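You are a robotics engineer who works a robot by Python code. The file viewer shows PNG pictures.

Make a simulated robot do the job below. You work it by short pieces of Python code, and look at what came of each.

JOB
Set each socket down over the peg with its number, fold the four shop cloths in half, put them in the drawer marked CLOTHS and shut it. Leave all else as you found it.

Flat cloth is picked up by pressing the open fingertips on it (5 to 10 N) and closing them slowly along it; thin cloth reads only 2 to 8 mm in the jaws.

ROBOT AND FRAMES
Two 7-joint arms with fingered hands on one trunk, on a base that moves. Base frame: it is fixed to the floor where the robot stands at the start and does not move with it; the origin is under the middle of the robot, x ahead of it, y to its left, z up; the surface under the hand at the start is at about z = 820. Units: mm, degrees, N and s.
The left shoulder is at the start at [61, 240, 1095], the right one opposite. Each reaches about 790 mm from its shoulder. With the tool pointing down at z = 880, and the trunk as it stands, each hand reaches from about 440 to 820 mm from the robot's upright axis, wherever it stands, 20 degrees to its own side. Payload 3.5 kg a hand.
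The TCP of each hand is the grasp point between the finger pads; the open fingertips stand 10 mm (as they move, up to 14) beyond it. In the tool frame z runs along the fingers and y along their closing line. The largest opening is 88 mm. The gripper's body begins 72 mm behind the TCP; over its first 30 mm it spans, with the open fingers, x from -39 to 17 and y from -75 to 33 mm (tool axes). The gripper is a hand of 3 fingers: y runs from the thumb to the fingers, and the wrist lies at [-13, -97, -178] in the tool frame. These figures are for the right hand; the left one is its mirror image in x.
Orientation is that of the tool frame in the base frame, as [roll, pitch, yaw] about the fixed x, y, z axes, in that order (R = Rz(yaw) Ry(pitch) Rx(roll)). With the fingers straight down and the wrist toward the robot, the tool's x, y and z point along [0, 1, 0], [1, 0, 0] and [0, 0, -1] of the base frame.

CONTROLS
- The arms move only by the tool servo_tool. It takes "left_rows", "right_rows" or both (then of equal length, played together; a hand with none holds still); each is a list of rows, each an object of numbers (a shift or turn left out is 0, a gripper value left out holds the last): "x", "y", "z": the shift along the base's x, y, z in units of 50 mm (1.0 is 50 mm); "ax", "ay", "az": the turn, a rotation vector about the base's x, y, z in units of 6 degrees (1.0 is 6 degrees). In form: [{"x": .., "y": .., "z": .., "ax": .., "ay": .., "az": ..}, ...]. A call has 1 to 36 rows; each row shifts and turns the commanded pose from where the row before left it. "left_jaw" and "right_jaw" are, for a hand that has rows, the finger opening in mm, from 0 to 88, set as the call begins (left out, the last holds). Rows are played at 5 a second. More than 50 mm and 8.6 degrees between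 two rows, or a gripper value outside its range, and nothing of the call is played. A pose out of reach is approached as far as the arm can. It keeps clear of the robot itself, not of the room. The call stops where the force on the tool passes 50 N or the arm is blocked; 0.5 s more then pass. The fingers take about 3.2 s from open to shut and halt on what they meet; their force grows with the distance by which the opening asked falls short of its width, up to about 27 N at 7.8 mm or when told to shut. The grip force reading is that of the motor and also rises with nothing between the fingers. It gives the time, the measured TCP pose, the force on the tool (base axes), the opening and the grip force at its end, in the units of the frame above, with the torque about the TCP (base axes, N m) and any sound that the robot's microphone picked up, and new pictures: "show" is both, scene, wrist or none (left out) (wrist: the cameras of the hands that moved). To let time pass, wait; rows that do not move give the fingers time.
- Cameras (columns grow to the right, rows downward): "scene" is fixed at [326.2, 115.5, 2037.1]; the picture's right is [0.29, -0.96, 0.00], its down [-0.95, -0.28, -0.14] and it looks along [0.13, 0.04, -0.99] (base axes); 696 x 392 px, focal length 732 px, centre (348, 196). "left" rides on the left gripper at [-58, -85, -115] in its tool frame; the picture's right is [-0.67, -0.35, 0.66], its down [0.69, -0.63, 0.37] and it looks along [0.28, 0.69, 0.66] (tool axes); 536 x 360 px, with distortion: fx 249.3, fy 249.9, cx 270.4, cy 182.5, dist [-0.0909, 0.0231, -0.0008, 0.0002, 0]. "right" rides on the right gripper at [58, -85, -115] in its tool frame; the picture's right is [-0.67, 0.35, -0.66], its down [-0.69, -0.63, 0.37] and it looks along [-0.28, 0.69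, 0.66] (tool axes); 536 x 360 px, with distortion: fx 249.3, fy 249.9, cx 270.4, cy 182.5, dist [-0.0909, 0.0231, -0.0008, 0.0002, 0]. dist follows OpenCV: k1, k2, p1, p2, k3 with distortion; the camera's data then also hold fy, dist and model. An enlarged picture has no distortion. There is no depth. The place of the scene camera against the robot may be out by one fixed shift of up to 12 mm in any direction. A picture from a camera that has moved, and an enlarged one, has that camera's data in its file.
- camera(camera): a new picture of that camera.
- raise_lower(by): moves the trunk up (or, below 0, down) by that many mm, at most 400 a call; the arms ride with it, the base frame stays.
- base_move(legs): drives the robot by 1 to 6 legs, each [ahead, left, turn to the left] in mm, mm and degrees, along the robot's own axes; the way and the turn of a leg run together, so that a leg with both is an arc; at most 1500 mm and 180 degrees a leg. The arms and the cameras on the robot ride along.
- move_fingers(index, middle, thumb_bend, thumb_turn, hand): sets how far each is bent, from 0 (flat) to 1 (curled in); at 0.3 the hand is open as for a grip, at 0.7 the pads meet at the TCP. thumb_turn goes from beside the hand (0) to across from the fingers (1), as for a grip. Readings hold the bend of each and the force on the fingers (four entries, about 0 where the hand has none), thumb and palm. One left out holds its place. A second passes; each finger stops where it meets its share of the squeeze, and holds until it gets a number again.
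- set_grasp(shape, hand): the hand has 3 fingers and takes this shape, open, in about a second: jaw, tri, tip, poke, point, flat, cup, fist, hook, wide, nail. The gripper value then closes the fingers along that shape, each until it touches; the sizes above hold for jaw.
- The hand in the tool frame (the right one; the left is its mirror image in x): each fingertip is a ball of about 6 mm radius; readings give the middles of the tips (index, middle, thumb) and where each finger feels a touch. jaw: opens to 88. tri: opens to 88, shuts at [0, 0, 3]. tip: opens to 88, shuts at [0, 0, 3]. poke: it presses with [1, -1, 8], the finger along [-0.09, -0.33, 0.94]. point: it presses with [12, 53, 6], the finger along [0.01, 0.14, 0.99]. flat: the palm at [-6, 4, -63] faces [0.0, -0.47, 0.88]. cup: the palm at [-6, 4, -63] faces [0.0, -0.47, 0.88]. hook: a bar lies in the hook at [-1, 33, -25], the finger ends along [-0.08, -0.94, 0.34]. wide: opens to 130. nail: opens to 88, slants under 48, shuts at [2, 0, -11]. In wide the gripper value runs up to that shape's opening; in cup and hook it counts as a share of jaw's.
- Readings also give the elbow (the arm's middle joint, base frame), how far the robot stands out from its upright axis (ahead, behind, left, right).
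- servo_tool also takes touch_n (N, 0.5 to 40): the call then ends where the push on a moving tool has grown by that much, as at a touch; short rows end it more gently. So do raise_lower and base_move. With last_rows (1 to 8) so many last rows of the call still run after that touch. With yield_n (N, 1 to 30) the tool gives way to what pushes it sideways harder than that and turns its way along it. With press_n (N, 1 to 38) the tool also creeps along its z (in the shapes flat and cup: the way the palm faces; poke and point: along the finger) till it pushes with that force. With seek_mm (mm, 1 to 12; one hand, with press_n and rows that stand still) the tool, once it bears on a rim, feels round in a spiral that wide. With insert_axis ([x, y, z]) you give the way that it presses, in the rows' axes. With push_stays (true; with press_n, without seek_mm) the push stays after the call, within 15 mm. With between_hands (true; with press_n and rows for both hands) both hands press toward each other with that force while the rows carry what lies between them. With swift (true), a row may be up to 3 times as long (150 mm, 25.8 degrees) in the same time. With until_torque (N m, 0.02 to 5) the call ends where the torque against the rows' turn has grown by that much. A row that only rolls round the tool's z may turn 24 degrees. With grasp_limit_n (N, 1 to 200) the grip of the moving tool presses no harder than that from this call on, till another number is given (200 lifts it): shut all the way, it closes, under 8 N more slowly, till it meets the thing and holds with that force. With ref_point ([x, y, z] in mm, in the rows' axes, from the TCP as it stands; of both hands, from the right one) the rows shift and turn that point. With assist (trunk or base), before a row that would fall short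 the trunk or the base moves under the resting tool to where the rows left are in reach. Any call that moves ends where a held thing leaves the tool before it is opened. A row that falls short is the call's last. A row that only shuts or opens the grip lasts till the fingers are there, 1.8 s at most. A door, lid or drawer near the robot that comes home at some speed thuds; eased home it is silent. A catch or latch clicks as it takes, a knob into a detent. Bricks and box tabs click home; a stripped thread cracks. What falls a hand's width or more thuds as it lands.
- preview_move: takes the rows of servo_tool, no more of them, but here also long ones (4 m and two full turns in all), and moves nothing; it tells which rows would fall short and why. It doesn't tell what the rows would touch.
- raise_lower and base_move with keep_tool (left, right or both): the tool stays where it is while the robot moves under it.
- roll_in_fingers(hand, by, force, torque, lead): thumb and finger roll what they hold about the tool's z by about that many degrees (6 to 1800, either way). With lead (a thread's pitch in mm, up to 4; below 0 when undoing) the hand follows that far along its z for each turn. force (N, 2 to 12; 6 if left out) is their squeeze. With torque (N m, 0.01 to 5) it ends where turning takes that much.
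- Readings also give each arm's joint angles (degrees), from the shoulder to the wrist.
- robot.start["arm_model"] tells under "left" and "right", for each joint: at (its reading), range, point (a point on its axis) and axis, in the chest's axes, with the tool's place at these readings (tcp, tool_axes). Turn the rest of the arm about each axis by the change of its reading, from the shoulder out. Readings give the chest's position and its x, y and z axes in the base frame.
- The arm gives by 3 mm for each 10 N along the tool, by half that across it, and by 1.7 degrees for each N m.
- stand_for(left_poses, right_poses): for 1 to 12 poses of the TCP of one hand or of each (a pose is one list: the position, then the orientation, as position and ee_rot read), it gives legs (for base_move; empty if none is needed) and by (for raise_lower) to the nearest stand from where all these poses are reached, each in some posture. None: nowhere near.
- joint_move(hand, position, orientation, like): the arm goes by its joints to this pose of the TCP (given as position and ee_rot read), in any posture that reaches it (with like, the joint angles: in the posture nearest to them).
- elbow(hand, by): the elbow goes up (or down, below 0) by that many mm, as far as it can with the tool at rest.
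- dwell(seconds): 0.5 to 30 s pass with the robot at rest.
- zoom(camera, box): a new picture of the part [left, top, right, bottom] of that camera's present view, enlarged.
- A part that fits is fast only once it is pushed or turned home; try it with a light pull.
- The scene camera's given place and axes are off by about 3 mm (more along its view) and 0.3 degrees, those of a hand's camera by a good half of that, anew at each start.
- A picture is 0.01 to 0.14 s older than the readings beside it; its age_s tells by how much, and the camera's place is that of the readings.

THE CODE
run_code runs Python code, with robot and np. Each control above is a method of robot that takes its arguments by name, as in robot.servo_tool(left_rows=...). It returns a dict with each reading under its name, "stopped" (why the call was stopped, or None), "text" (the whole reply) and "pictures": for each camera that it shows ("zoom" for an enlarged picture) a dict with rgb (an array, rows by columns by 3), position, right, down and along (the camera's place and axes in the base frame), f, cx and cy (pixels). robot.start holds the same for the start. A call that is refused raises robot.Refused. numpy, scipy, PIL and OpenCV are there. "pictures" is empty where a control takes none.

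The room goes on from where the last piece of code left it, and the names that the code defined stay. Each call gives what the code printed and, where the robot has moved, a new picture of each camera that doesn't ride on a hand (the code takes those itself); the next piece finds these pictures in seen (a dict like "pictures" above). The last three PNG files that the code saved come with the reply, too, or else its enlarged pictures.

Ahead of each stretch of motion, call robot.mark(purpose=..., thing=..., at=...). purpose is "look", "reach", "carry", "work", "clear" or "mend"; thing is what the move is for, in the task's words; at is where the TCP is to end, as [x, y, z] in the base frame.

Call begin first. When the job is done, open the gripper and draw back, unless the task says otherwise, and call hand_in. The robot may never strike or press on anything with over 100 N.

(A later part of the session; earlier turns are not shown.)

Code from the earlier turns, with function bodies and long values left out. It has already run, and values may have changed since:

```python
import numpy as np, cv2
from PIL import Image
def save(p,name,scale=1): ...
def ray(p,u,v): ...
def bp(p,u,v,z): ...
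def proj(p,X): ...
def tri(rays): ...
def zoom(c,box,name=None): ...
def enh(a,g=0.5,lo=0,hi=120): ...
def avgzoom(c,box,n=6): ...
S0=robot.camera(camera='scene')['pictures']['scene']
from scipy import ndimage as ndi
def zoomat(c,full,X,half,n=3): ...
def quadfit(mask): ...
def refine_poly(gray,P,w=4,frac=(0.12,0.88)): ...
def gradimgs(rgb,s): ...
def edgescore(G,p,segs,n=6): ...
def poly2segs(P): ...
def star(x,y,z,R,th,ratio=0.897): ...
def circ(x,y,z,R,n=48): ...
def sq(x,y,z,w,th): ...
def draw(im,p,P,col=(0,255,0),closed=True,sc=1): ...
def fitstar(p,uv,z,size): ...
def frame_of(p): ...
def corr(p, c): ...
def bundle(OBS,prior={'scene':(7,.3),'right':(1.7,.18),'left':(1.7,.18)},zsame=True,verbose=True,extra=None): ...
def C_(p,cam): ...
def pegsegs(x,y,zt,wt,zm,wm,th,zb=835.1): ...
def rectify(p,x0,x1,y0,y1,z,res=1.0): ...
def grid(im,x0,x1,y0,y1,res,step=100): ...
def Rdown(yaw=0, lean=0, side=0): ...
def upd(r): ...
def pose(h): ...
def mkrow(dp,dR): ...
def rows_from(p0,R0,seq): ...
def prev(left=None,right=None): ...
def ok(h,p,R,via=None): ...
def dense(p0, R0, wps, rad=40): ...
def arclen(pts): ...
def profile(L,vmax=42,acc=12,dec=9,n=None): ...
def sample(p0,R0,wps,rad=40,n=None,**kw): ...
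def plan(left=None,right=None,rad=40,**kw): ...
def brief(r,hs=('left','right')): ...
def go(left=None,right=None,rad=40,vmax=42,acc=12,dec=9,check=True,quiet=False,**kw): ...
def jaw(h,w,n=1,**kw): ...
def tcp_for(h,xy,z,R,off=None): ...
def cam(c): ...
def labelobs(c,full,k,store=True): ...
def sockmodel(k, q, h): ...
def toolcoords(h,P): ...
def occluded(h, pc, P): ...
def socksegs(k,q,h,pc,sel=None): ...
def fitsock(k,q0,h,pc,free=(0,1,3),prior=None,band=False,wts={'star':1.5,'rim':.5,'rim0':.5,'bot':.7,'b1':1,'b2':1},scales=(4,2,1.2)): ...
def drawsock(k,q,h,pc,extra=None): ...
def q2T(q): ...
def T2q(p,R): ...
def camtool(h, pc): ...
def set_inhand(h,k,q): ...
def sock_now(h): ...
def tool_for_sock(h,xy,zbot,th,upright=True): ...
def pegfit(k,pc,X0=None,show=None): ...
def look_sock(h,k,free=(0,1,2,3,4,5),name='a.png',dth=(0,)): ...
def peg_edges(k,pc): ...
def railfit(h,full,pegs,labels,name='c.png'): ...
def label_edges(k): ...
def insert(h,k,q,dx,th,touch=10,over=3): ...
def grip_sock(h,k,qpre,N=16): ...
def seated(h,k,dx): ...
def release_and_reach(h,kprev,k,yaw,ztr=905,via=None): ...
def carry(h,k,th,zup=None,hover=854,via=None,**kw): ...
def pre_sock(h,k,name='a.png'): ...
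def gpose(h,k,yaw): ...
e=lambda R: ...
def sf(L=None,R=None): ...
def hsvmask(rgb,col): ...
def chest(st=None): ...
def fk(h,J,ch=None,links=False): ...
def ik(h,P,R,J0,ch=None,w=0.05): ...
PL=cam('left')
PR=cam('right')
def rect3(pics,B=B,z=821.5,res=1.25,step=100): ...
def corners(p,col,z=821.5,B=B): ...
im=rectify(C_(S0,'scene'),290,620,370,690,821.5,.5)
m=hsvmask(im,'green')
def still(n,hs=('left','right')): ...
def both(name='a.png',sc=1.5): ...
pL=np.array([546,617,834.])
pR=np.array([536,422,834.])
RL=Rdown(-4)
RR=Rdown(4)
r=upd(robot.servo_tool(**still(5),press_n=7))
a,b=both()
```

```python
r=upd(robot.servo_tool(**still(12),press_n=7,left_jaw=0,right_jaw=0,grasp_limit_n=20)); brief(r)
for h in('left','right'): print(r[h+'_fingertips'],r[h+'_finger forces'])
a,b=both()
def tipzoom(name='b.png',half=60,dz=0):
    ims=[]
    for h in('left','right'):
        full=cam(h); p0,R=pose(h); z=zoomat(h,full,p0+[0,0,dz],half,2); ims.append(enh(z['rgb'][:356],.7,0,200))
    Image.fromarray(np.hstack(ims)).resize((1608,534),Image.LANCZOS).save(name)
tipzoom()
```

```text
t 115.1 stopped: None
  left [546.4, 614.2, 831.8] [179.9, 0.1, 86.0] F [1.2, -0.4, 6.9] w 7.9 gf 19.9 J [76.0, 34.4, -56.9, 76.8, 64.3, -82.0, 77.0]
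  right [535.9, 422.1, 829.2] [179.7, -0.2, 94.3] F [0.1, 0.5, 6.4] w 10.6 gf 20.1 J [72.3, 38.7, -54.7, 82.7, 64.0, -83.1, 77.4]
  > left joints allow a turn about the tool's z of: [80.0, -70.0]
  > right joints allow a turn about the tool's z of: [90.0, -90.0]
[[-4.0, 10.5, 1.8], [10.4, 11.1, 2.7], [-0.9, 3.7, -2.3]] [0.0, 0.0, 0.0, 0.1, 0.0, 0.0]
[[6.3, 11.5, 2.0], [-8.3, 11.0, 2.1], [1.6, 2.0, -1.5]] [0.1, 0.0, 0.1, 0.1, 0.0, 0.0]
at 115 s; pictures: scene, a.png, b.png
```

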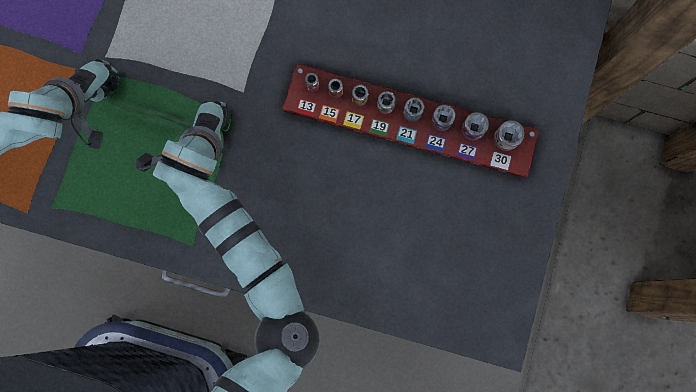

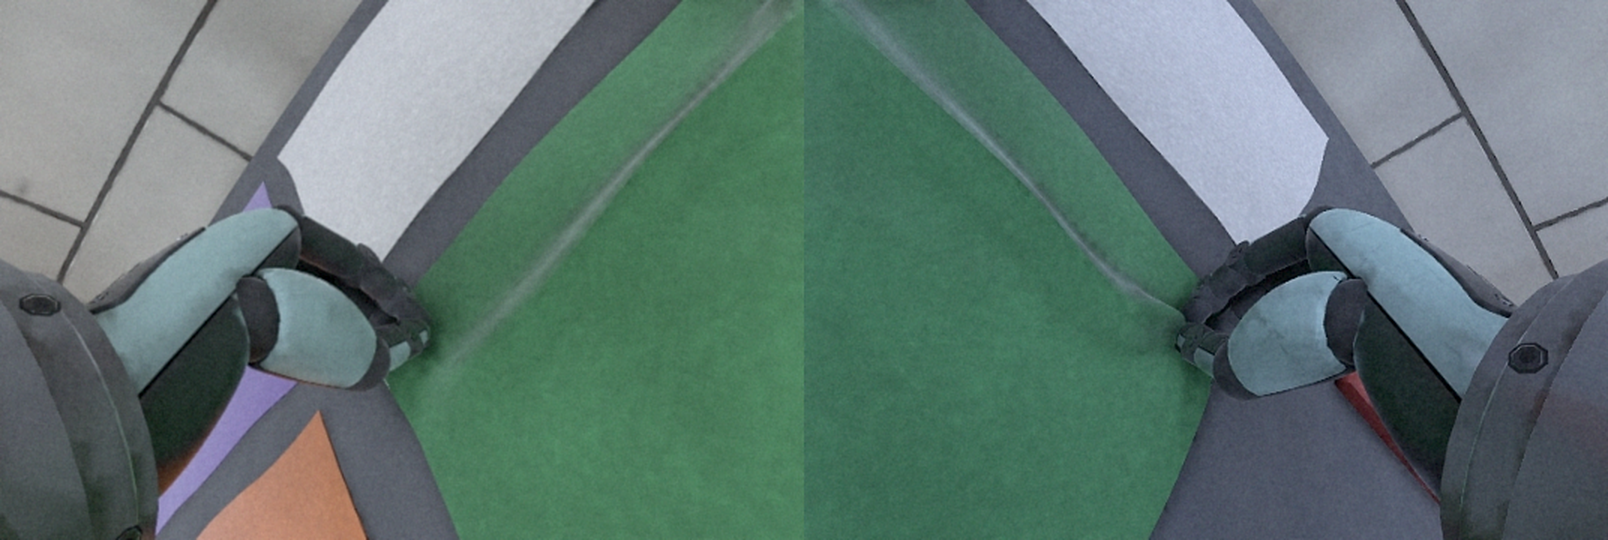

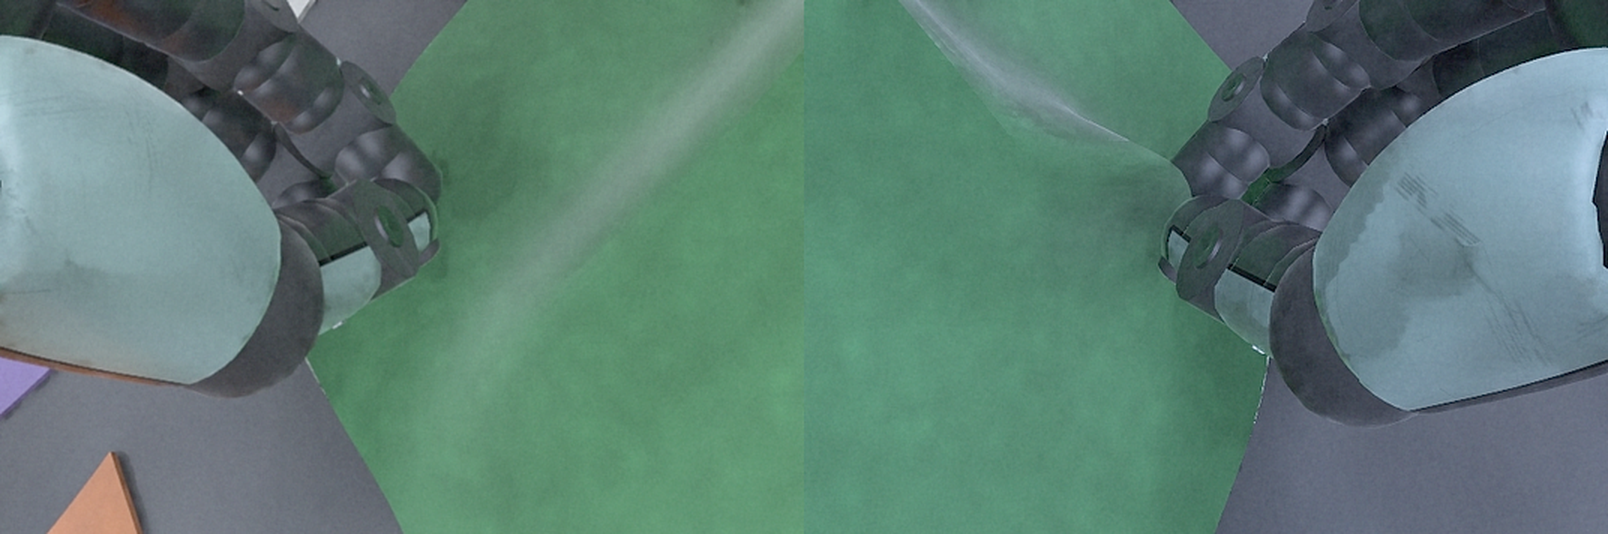

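```python
z=avgzoom('scene',[60,50,260,160],3); Image.fromarray(enh(z['rgb'],.7,0,180)).resize((1392,784),Image.LANCZOS).save('a.png')
tipzoom('b.png',half=28,dz=-3)
S=cam('scene'); B2=(280,640,350,700)
Image.fromarray(enh(rect3([S,a,b],B2,res=.7,step=50),.7,0,200)).save('c.png')
```

```text
at 115 s; pictures: a.png, b.png, c.png
```

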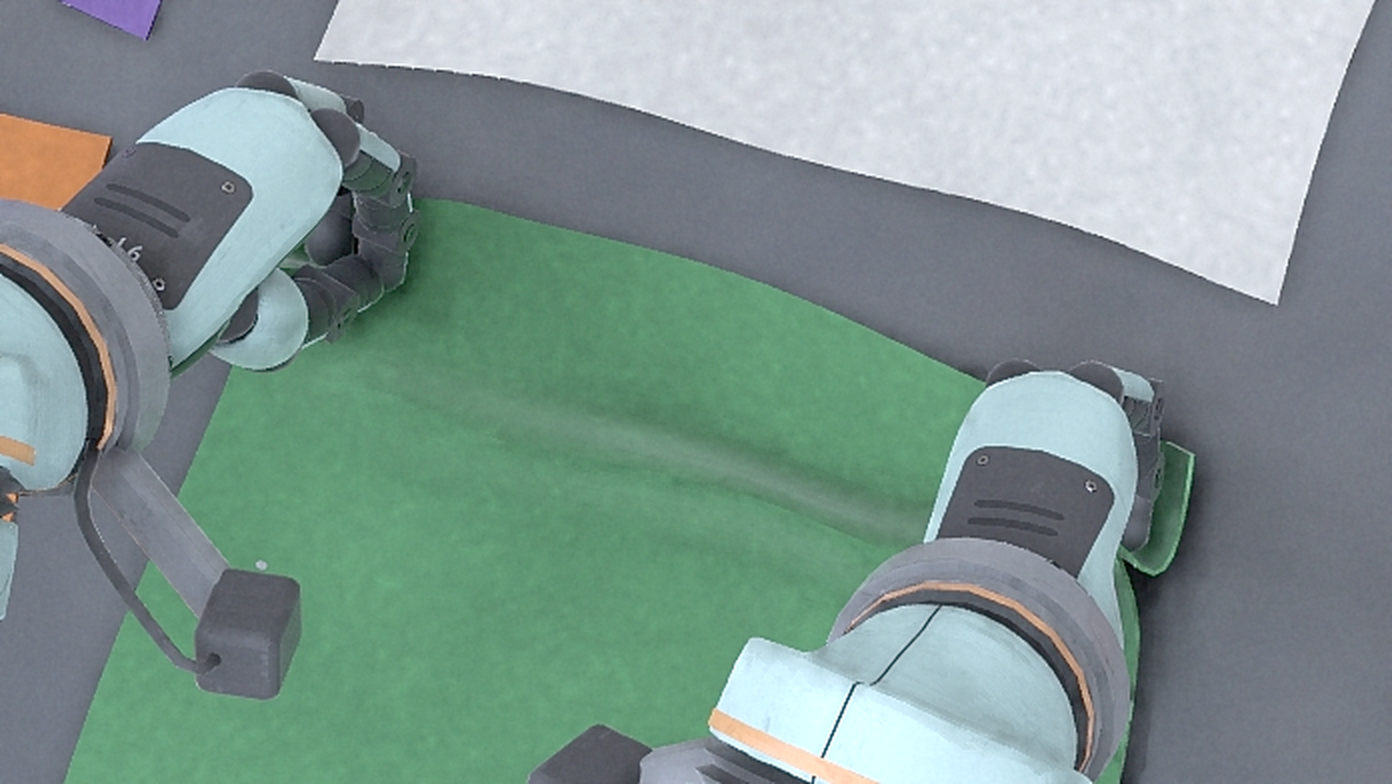

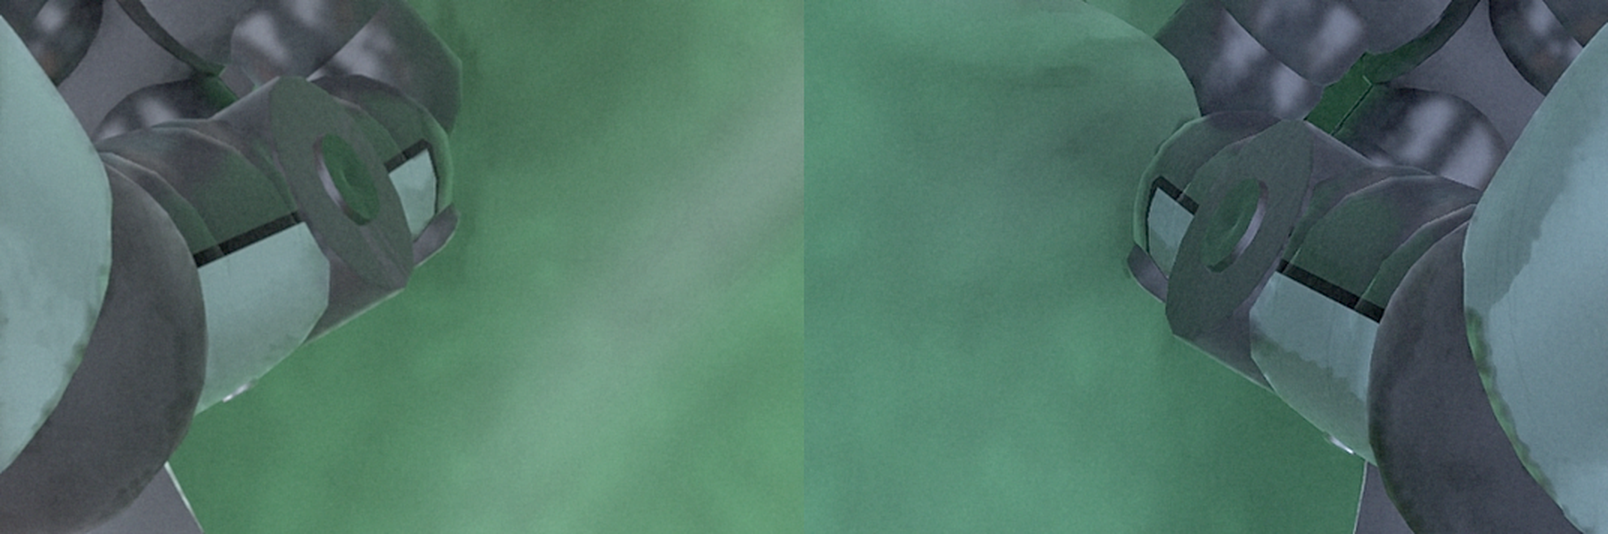

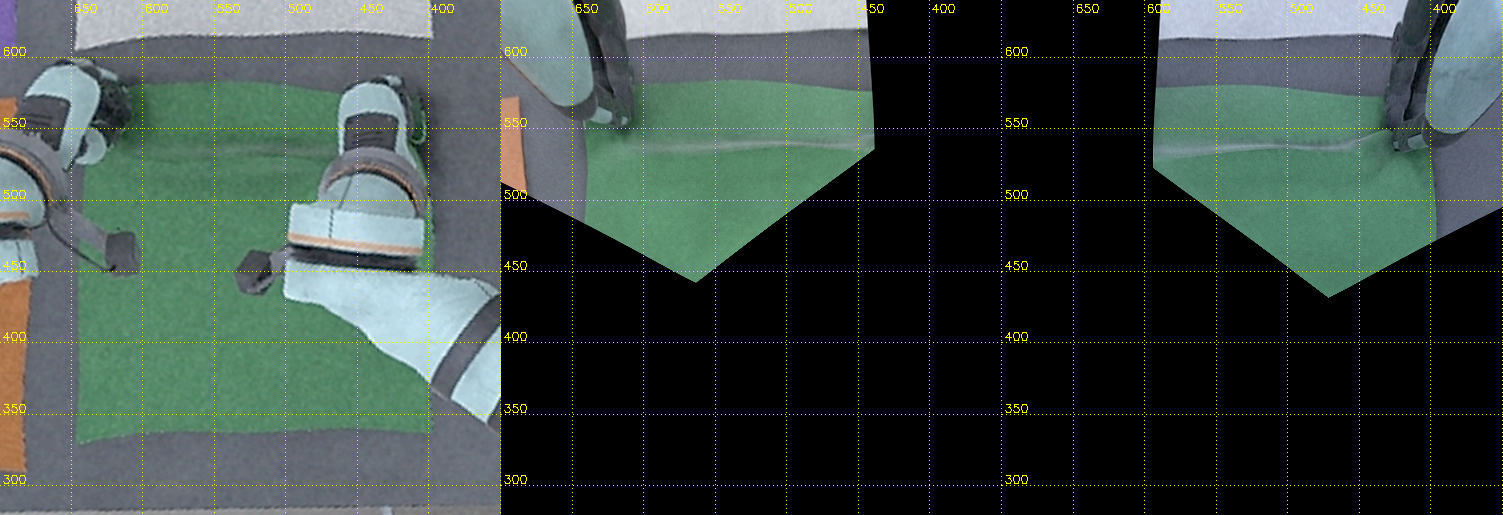

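```python
robot.mark(purpose='work',thing='green shop cloth',at=[535,520,856])
pl,Rl=pose('left');pr,Rr=pose('right')
r=go(left=[(pl+[-3,0,24],Rl)],right=[(pr+[-3,0,26],Rr)],vmax=8,acc=5,dec=5)
for h in('left','right'): print(r[h+'_fingertips'],r[h+'_finger forces'],r[h+'_bend'])
a,b=both(); tipzoom('b.png',half=45,dz=-10)
```

```text
t 116.5 stopped: None
  left [543.4, 615.0, 853.5] [-179.9, 0.1, 86.1] F [-0.6, -1.6, 0.2] w 6.3 gf 19.8 J [77.4, 35.7, -55.8, 79.3, 67.3, -85.8, 78.5]
  right [532.8, 422.1, 852.7] [179.9, -0.2, 94.2] F [-0.1, 1.3, 1.4] w 10.2 gf 19.9 J [73.9, 40.1, -53.5, 85.3, 67.4, -87.0, 78.9]
  > left joints allow a turn about the tool's z of: [80.0, -80.0]
  > right joints allow a turn about the tool's z of: [90.0, -90.0]
[[-4.7, 11.3, 1.6], [11.0, 8.2, 2.3], [-1.8, 6.1, -2.6]] [0.0, 0.1, 0.1, 0.0, 0.0, 0.0] [0.67, 0.69, 0.78, 1.0]
[[6.3, 11.5, 2.0], [-8.1, 10.4, 1.6], [1.6, 2.0, -1.5]] [0.0, 0.1, 0.0, 0.1, 0.0, 0.0] [0.66, 0.68, 0.72, 1.0]
at 117 s; pictures: scene, a.png, b.png
```

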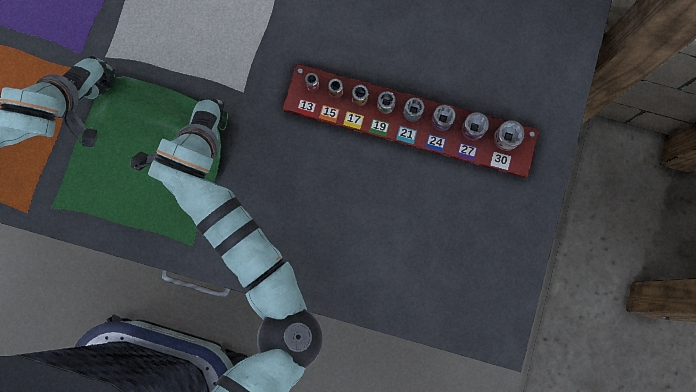

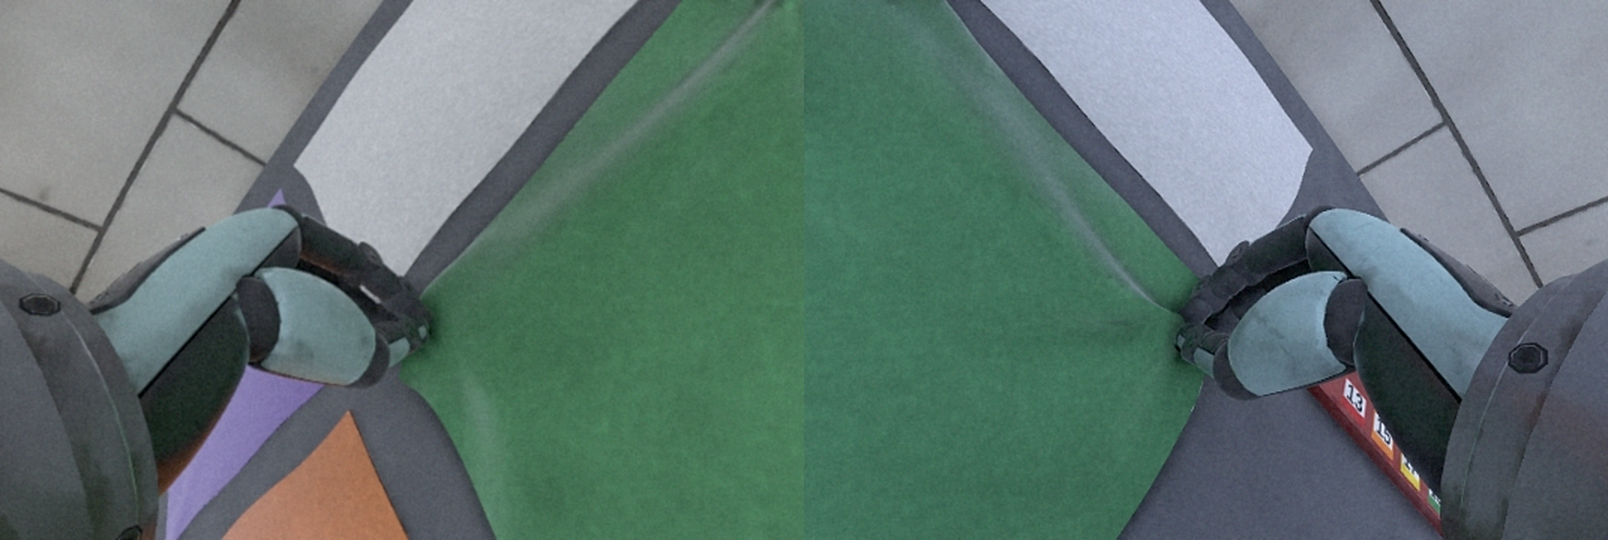

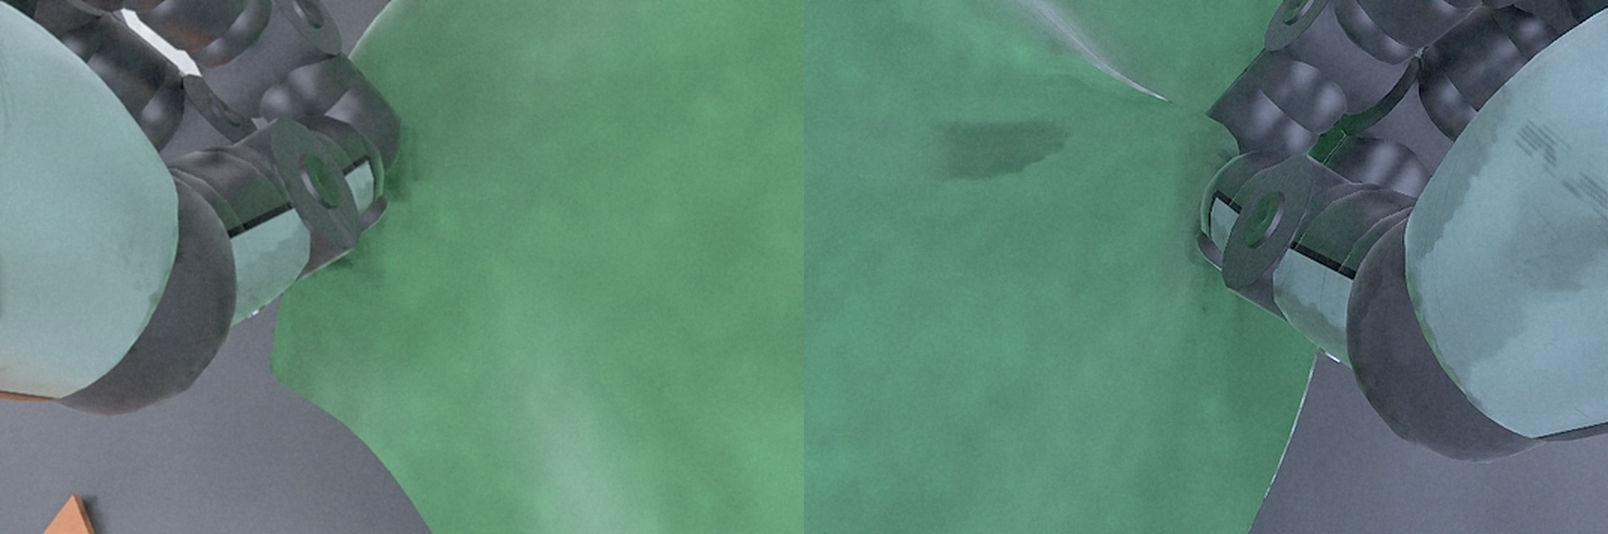

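```python
robot.mark(purpose='work',thing='green shop cloth',at=[360,525,840])
pl,Rl=pose('left');pr,Rr=pose('right')
r=go(left=[((470,618,935),Rdown(-4,4)),((415,620,900),Rdown(-4,10))],right=[((470,424,932),Rdown(4,4)),((418,425,897),Rdown(4,10))],vmax=22,acc=8,dec=8,rad=40)
a,b=both(); 
z=avgzoom('scene',[40,90,260,280],3); Image.fromarray(enh(z['rgb'],.7,0,180)).resize((1392,784),Image.LANCZOS).save('b.png')
```

```text
t 119.1 stopped: None
  left [414.4, 620.4, 899.3] [169.9, -0.3, 85.9] F [-0.3, -1.1, 1.9] w 5.9 gf 20.0 J [71.4, 48.9, -56.5, 122.0, 66.0, -108.0, 109.8]
  right [417.9, 425.4, 896.2] [170.0, 0.1, 93.8] F [-0.7, 1.1, 1.6] w 10.2 gf 20.1 J [68.7, 50.7, -54.3, 122.5, 65.2, -106.9, 107.9]
  > left joints allow a turn about the tool's z of: [310.0, -40.0]
  > right joints allow a turn about the tool's z of: [40.0, -310.0]
at 119 s; pictures: scene, a.png, b.png
```

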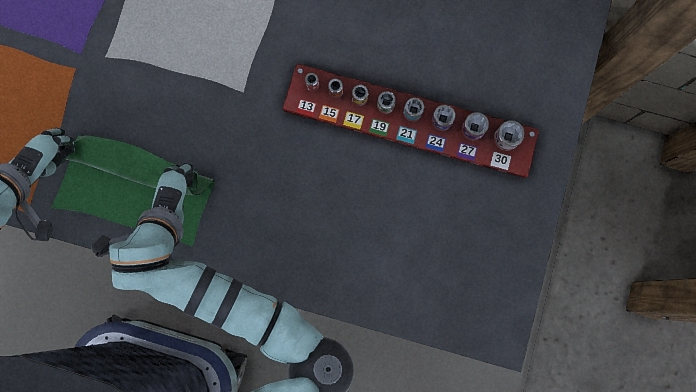

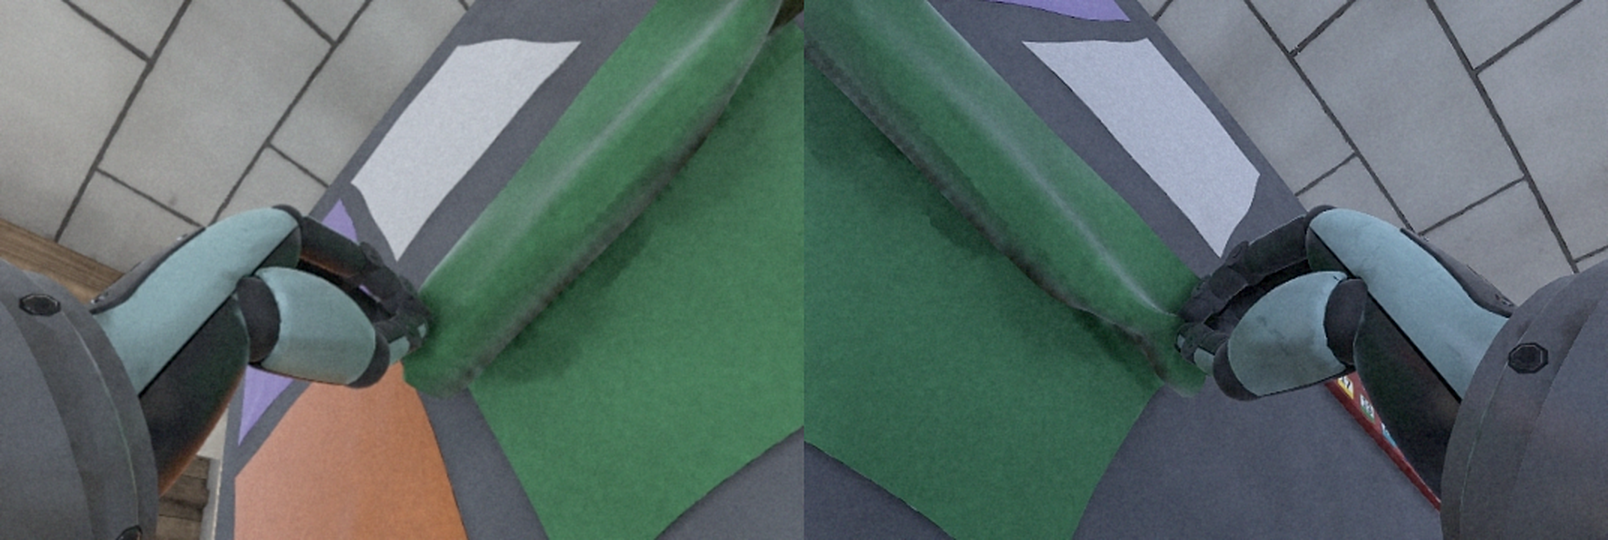

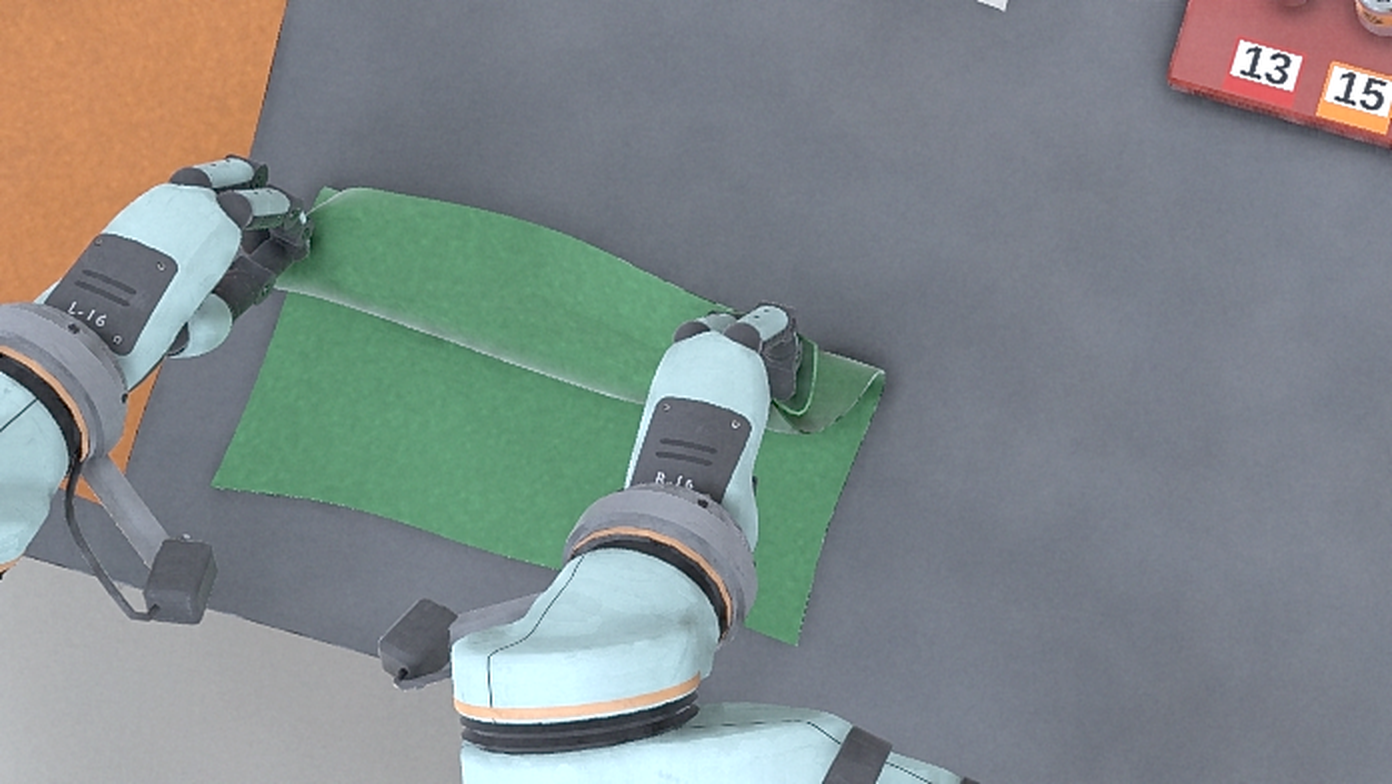

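```python
for lean in(30,45,55):
    L=[((392,621,852),Rdown(-4,lean))];R=[((402,425,852),Rdown(4,lean))]
    print(lean,robot.preview_move(**plan(left=L,right=R,vmax=20))['text'])
S=cam('scene'); B2=(280,640,350,700)
Image.fromarray(enh(rect3([S,a,b],B2,res=.7,step=50),.7,0,200)).save('c.png')
zz=avgzoom('scene',[180,165,230,205],3); Image.fromarray(enh(zz['rgb'],.7,0,180)).resize((1392,784),Image.LANCZOS).save('b.png')
```

```text
30 every row is in reach
left fingertips at the last pose, as now bent (base frame): [[402.0, 614.0, 856.0], [401.0, 629.0, 854.0], [397.0, 619.0, 857.0]]
right fingertips at the last pose, as now bent (base frame): [[413.0, 431.0, 856.0], [412.0, 417.0, 855.0], [403.0, 427.0, 854.0]]
45 every row is in reach
left fingertips at the last pose, as now bent (base frame): [[401.0, 615.0, 858.0], [400.0, 630.0, 856.0], [396.0, 619.0, 858.0]]
right fingertips at the last pose, as now bent (base frame): [[411.0, 432.0, 859.0], [411.0, 418.0, 857.0], [403.0, 427.0, 854.0]]
55 every row is in reach
left fingertips at the last pose, as now bent (base frame): [[400.0, 614.0, 860.0], [399.0, 629.0, 857.0], [394.0, 618.0, 859.0]]
right fingertips at the last pose, as now bent (base frame): [[410.0, 432.0, 861.0], [409.0, 418.0, 859.0], [402.0, 427.0, 854.0]]
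at 119 s; pictures: scene, c.png, b.png
```

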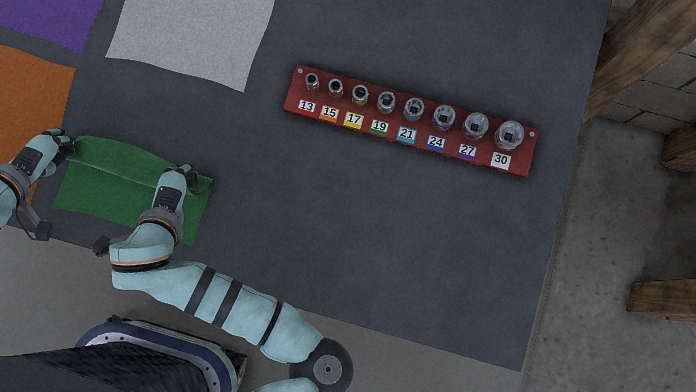

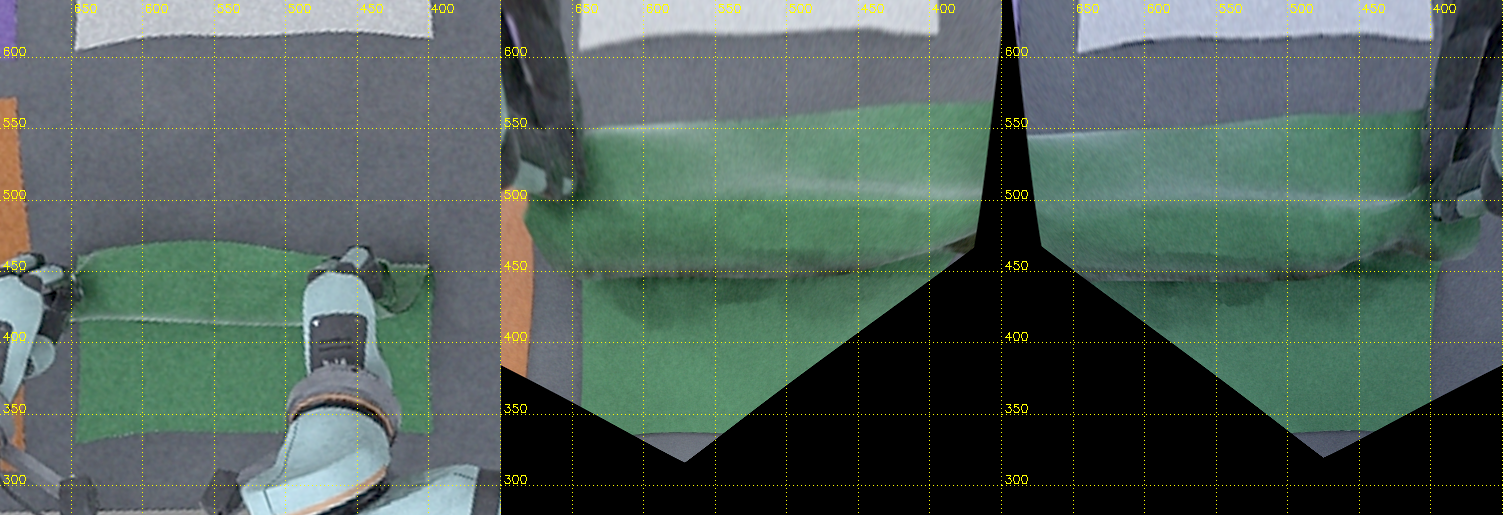

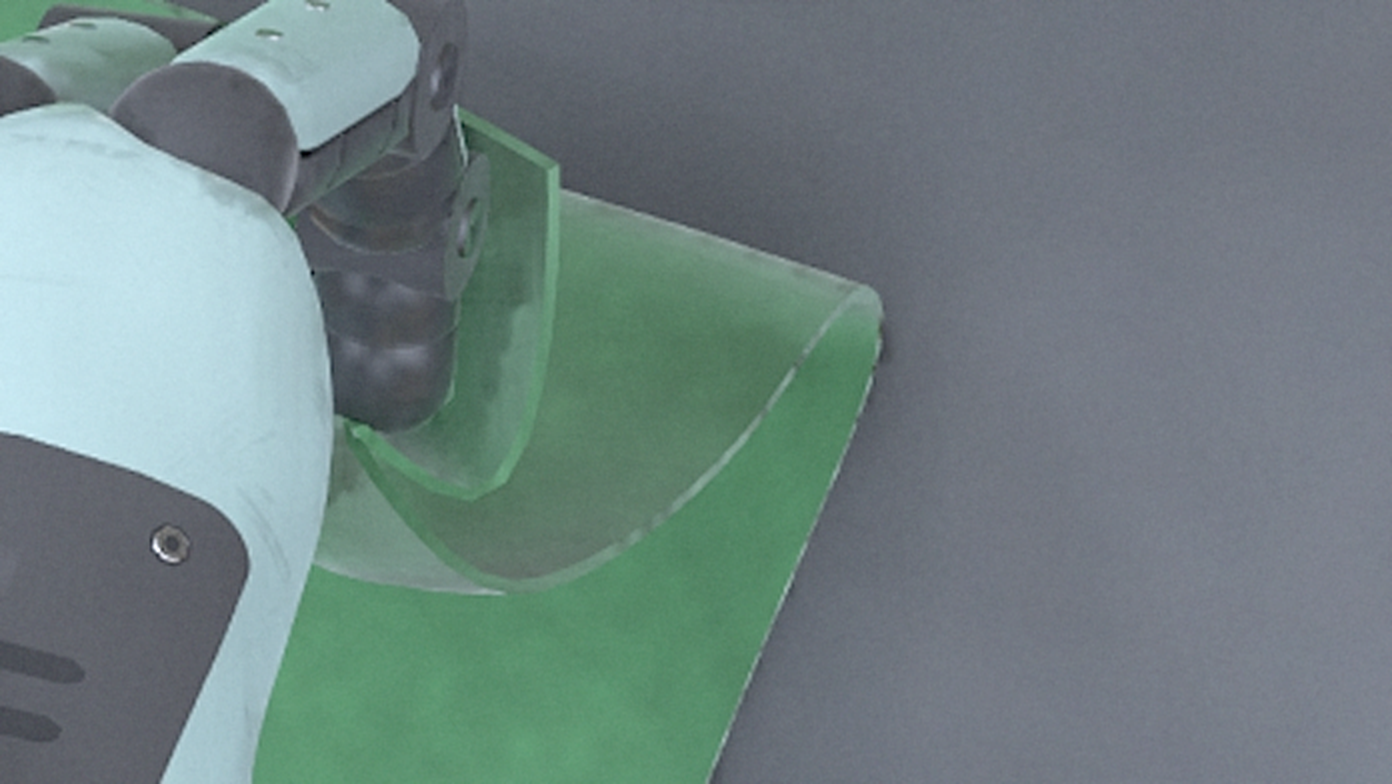

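```python
r=go(left=[((383,622,847),Rdown(-4,45))],right=[((395,425,847),Rdown(4,45))],vmax=28,acc=10,dec=8)
a,b=both(); 
z=avgzoom('scene',[40,110,260,280],3); Image.fromarray(enh(z['rgb'],.7,0,180)).resize((1392,784),Image.LANCZOS).save('b.png')
S=cam('scene'); Image.fromarray(enh(rect3([S],(280,540,350,700),res=.4,step=20),.7,0,200)).save('c.png')
```

```text
t 121.5 stopped: None
  left [382.9, 621.8, 847.1] [135.1, 0.4, 85.9] F [0.4, -0.3, 1.3] w 5.9 gf 19.6 J [54.4, 47.1, -76.1, 128.2, 1.2, -105.0, 125.8]
  right [394.9, 424.4, 846.7] [135.0, 0.0, 94.2] F [-1.5, 1.5, 1.0] w 8.2 gf 20.4 J [51.4, 49.0, -72.1, 127.4, -1.2, -99.7, 122.2]
  > left joints allow a turn about the tool's z of: [210.0, -90.0]
  > right joints allow a turn about the tool's z of: [90.0, -140.0]
Traceback (most recent call last):
  File "code52", line 5, in <module>
    S=cam('scene'); Image.fromarray(enh(rect3([S],(280,540,350,700),res=.4,step=20),.7,0,200)).save('c.png')
                                        ~~~~~^^^^^^^^^^^^^^^^^^^^^^^^^^^^^^^^^^^^^^
  File "code44", line 4, in rect3
    return np.hstack([grid(rectify(p,*B,z,res),*B,res,step) for p in pics])
                      ~~~~^^^^^^^^^^^^^^^^^^^^^^^^^^^^^^^^^
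  File "code11", line 38, in grid
    r=int((x1-x)/res); im[r,::4]=(255,255,0); cv2.putText(im,str(int(x)),(2,r-2),0,0.4,(255,255,0),1)
                       ~~^^^^^^^
IndexError: index 650 is out of bounds for axis 0 with size 650
at 122 s; pictures: scene, a.png, b.png
```

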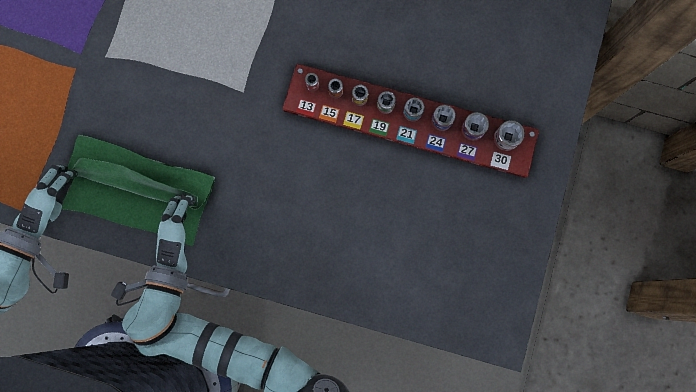

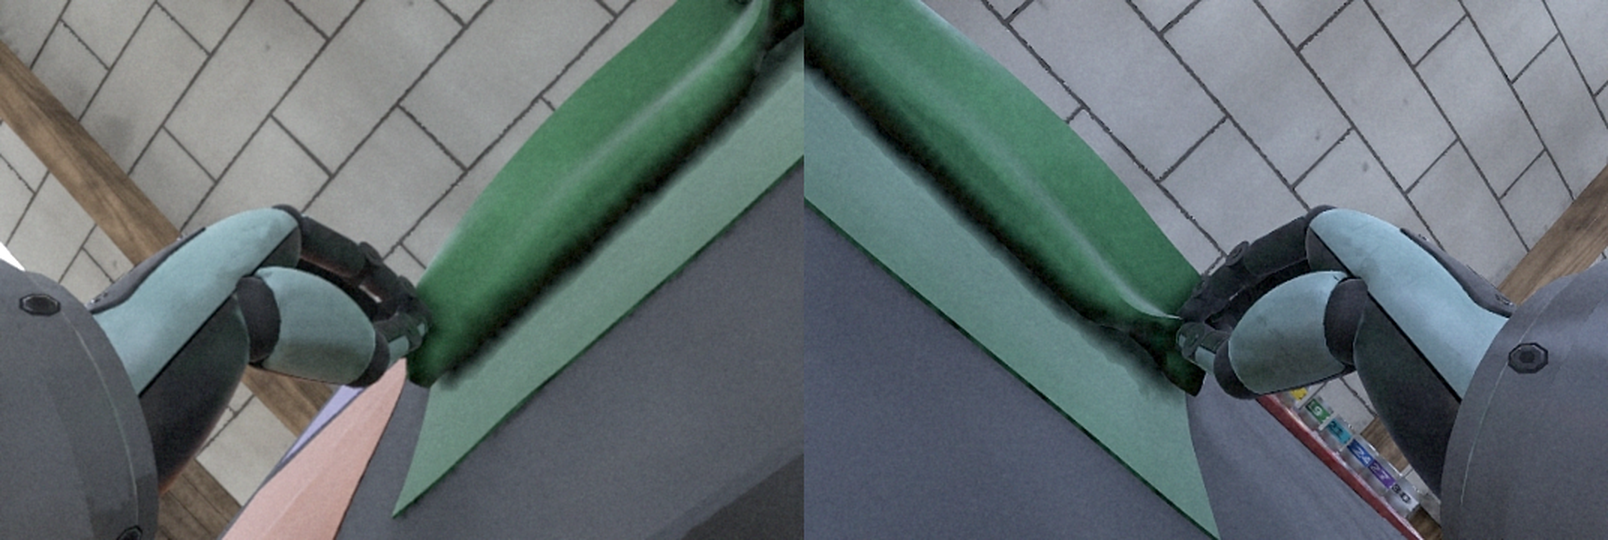

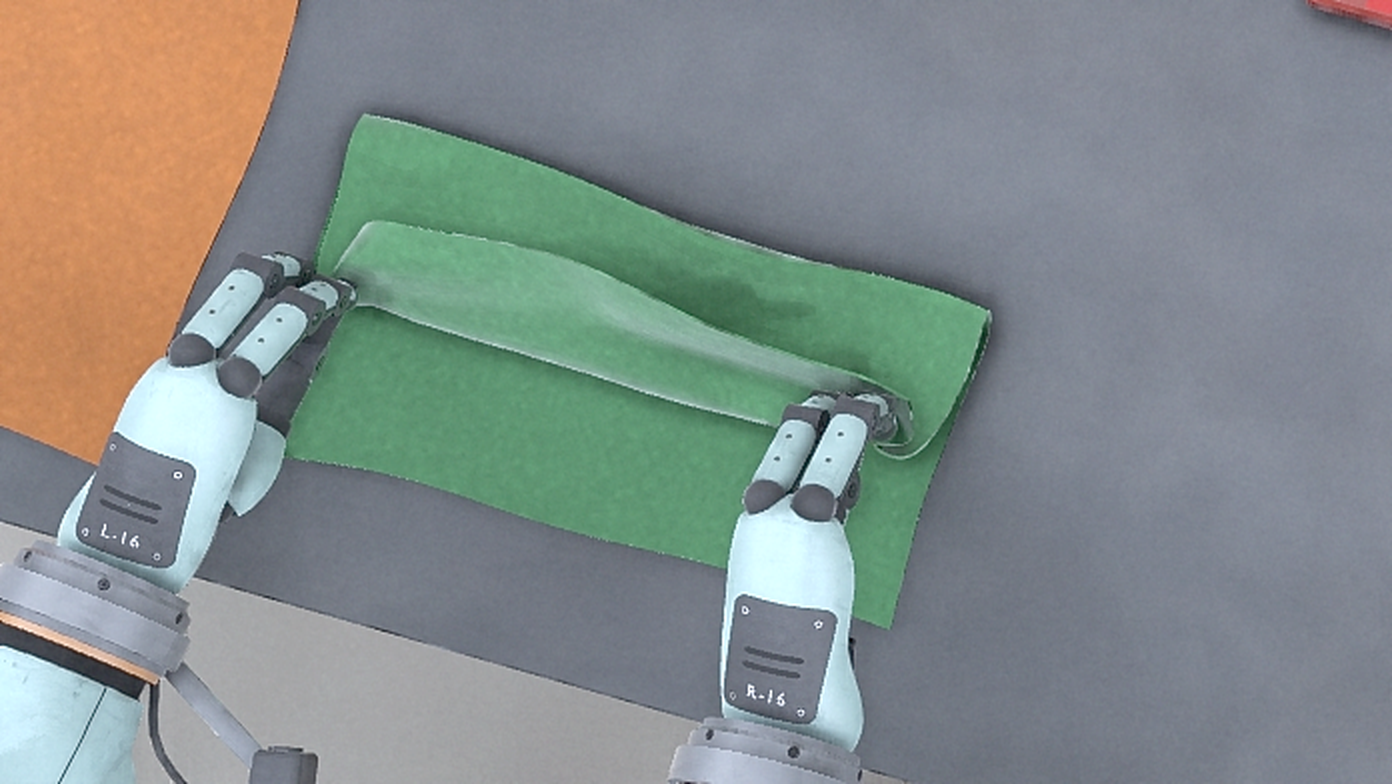

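```python
def grid(im,x0,x1,y0,y1,res,step=100):
    im=im.copy()
    for x in np.arange(np.ceil(x0/step)*step,x1,step):
        r=min(int((x1-x)/res),im.shape[0]-1); im[r,::6]=(255,255,0); cv2.putText(im,str(int(x)),(2,r-2),0,0.4,(255,255,0),1)
    for y in np.arange(np.ceil(y0/step)*step,y1,step):
        c=min(int((y1-y)/res),im.shape[1]-1); im[::6,c]=(255,255,0); cv2.putText(im,str(int(y)),(c+2,12),0,0.4,(255,255,0),1)
    return im
zc=C_(z,'scene')
Image.fromarray(enh(rect3([zc],(280,540,350,700),z=824,res=.3,step=20),.7,0,200)).save('c.png')
```

```text
at 122 s; pictures: c.png
```

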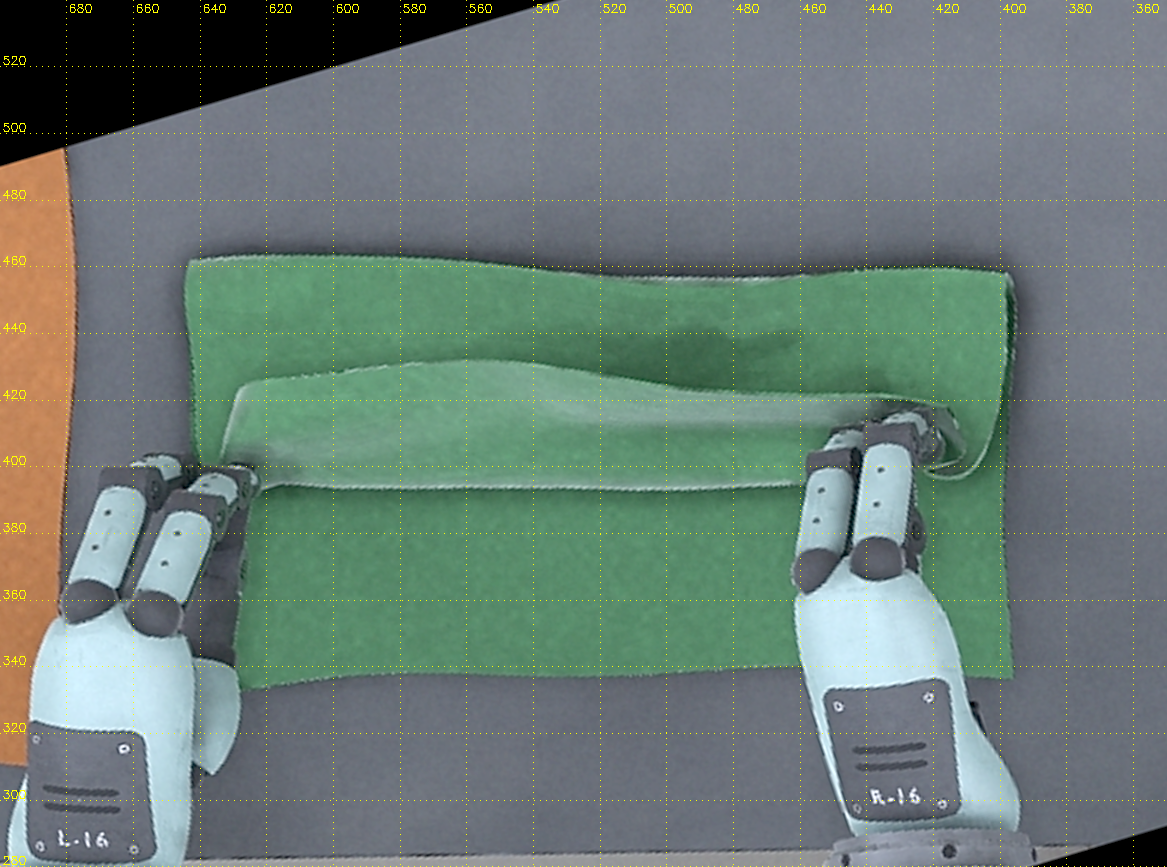

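```python
robot.mark(purpose='clear',thing='green shop cloth',at=[335,523,880])
pl,Rl=pose('left');pr,Rr=pose('right')
rows=plan(left=[(pl+[-55,0,35],Rdown(-4,40))],right=[(pr+[-60,0,35],Rdown(4,40))],vmax=30,acc=14,dec=12)
for k in rows: rows[k]=[dict(x=0)]*3+rows[k]
print(robot.preview_move(**rows)['text'].split('\n')[0])
r=upd(robot.servo_tool(**rows,left_jaw=24,right_jaw=24)); brief(r)
a,b=both(); 
z=avgzoom('scene',[40,110,260,280],3); Image.fromarray(enh(rect3([C_(z,'scene')],(280,540,350,700),z=824,res=.3,step=20),.7,0,200)).save('c.png')
```

```text
every row is in reach
t 124.2 stopped: None
  left [328.0, 622.3, 882.9] [139.8, -0.3, 86.2] F [-0.3, 0.9, -0.8] w 25.4 gf 0.0 J [50.0, 45.3, -69.7, 142.1, 13.2, -119.9, 120.7]
  right [334.8, 424.6, 882.1] [139.7, 0.0, 94.0] F [-0.6, -0.4, -0.2] w 25.1 gf 0.1 J [46.7, 47.7, -66.3, 142.4, 10.6, -114.9, 117.5]
  > left joints allow a turn about the tool's z of: [10.0, -70.0]
  > right joints allow a turn about the tool's z of: [80.0, -10.0]
at 124 s; pictures: scene, a.png, c.png
```

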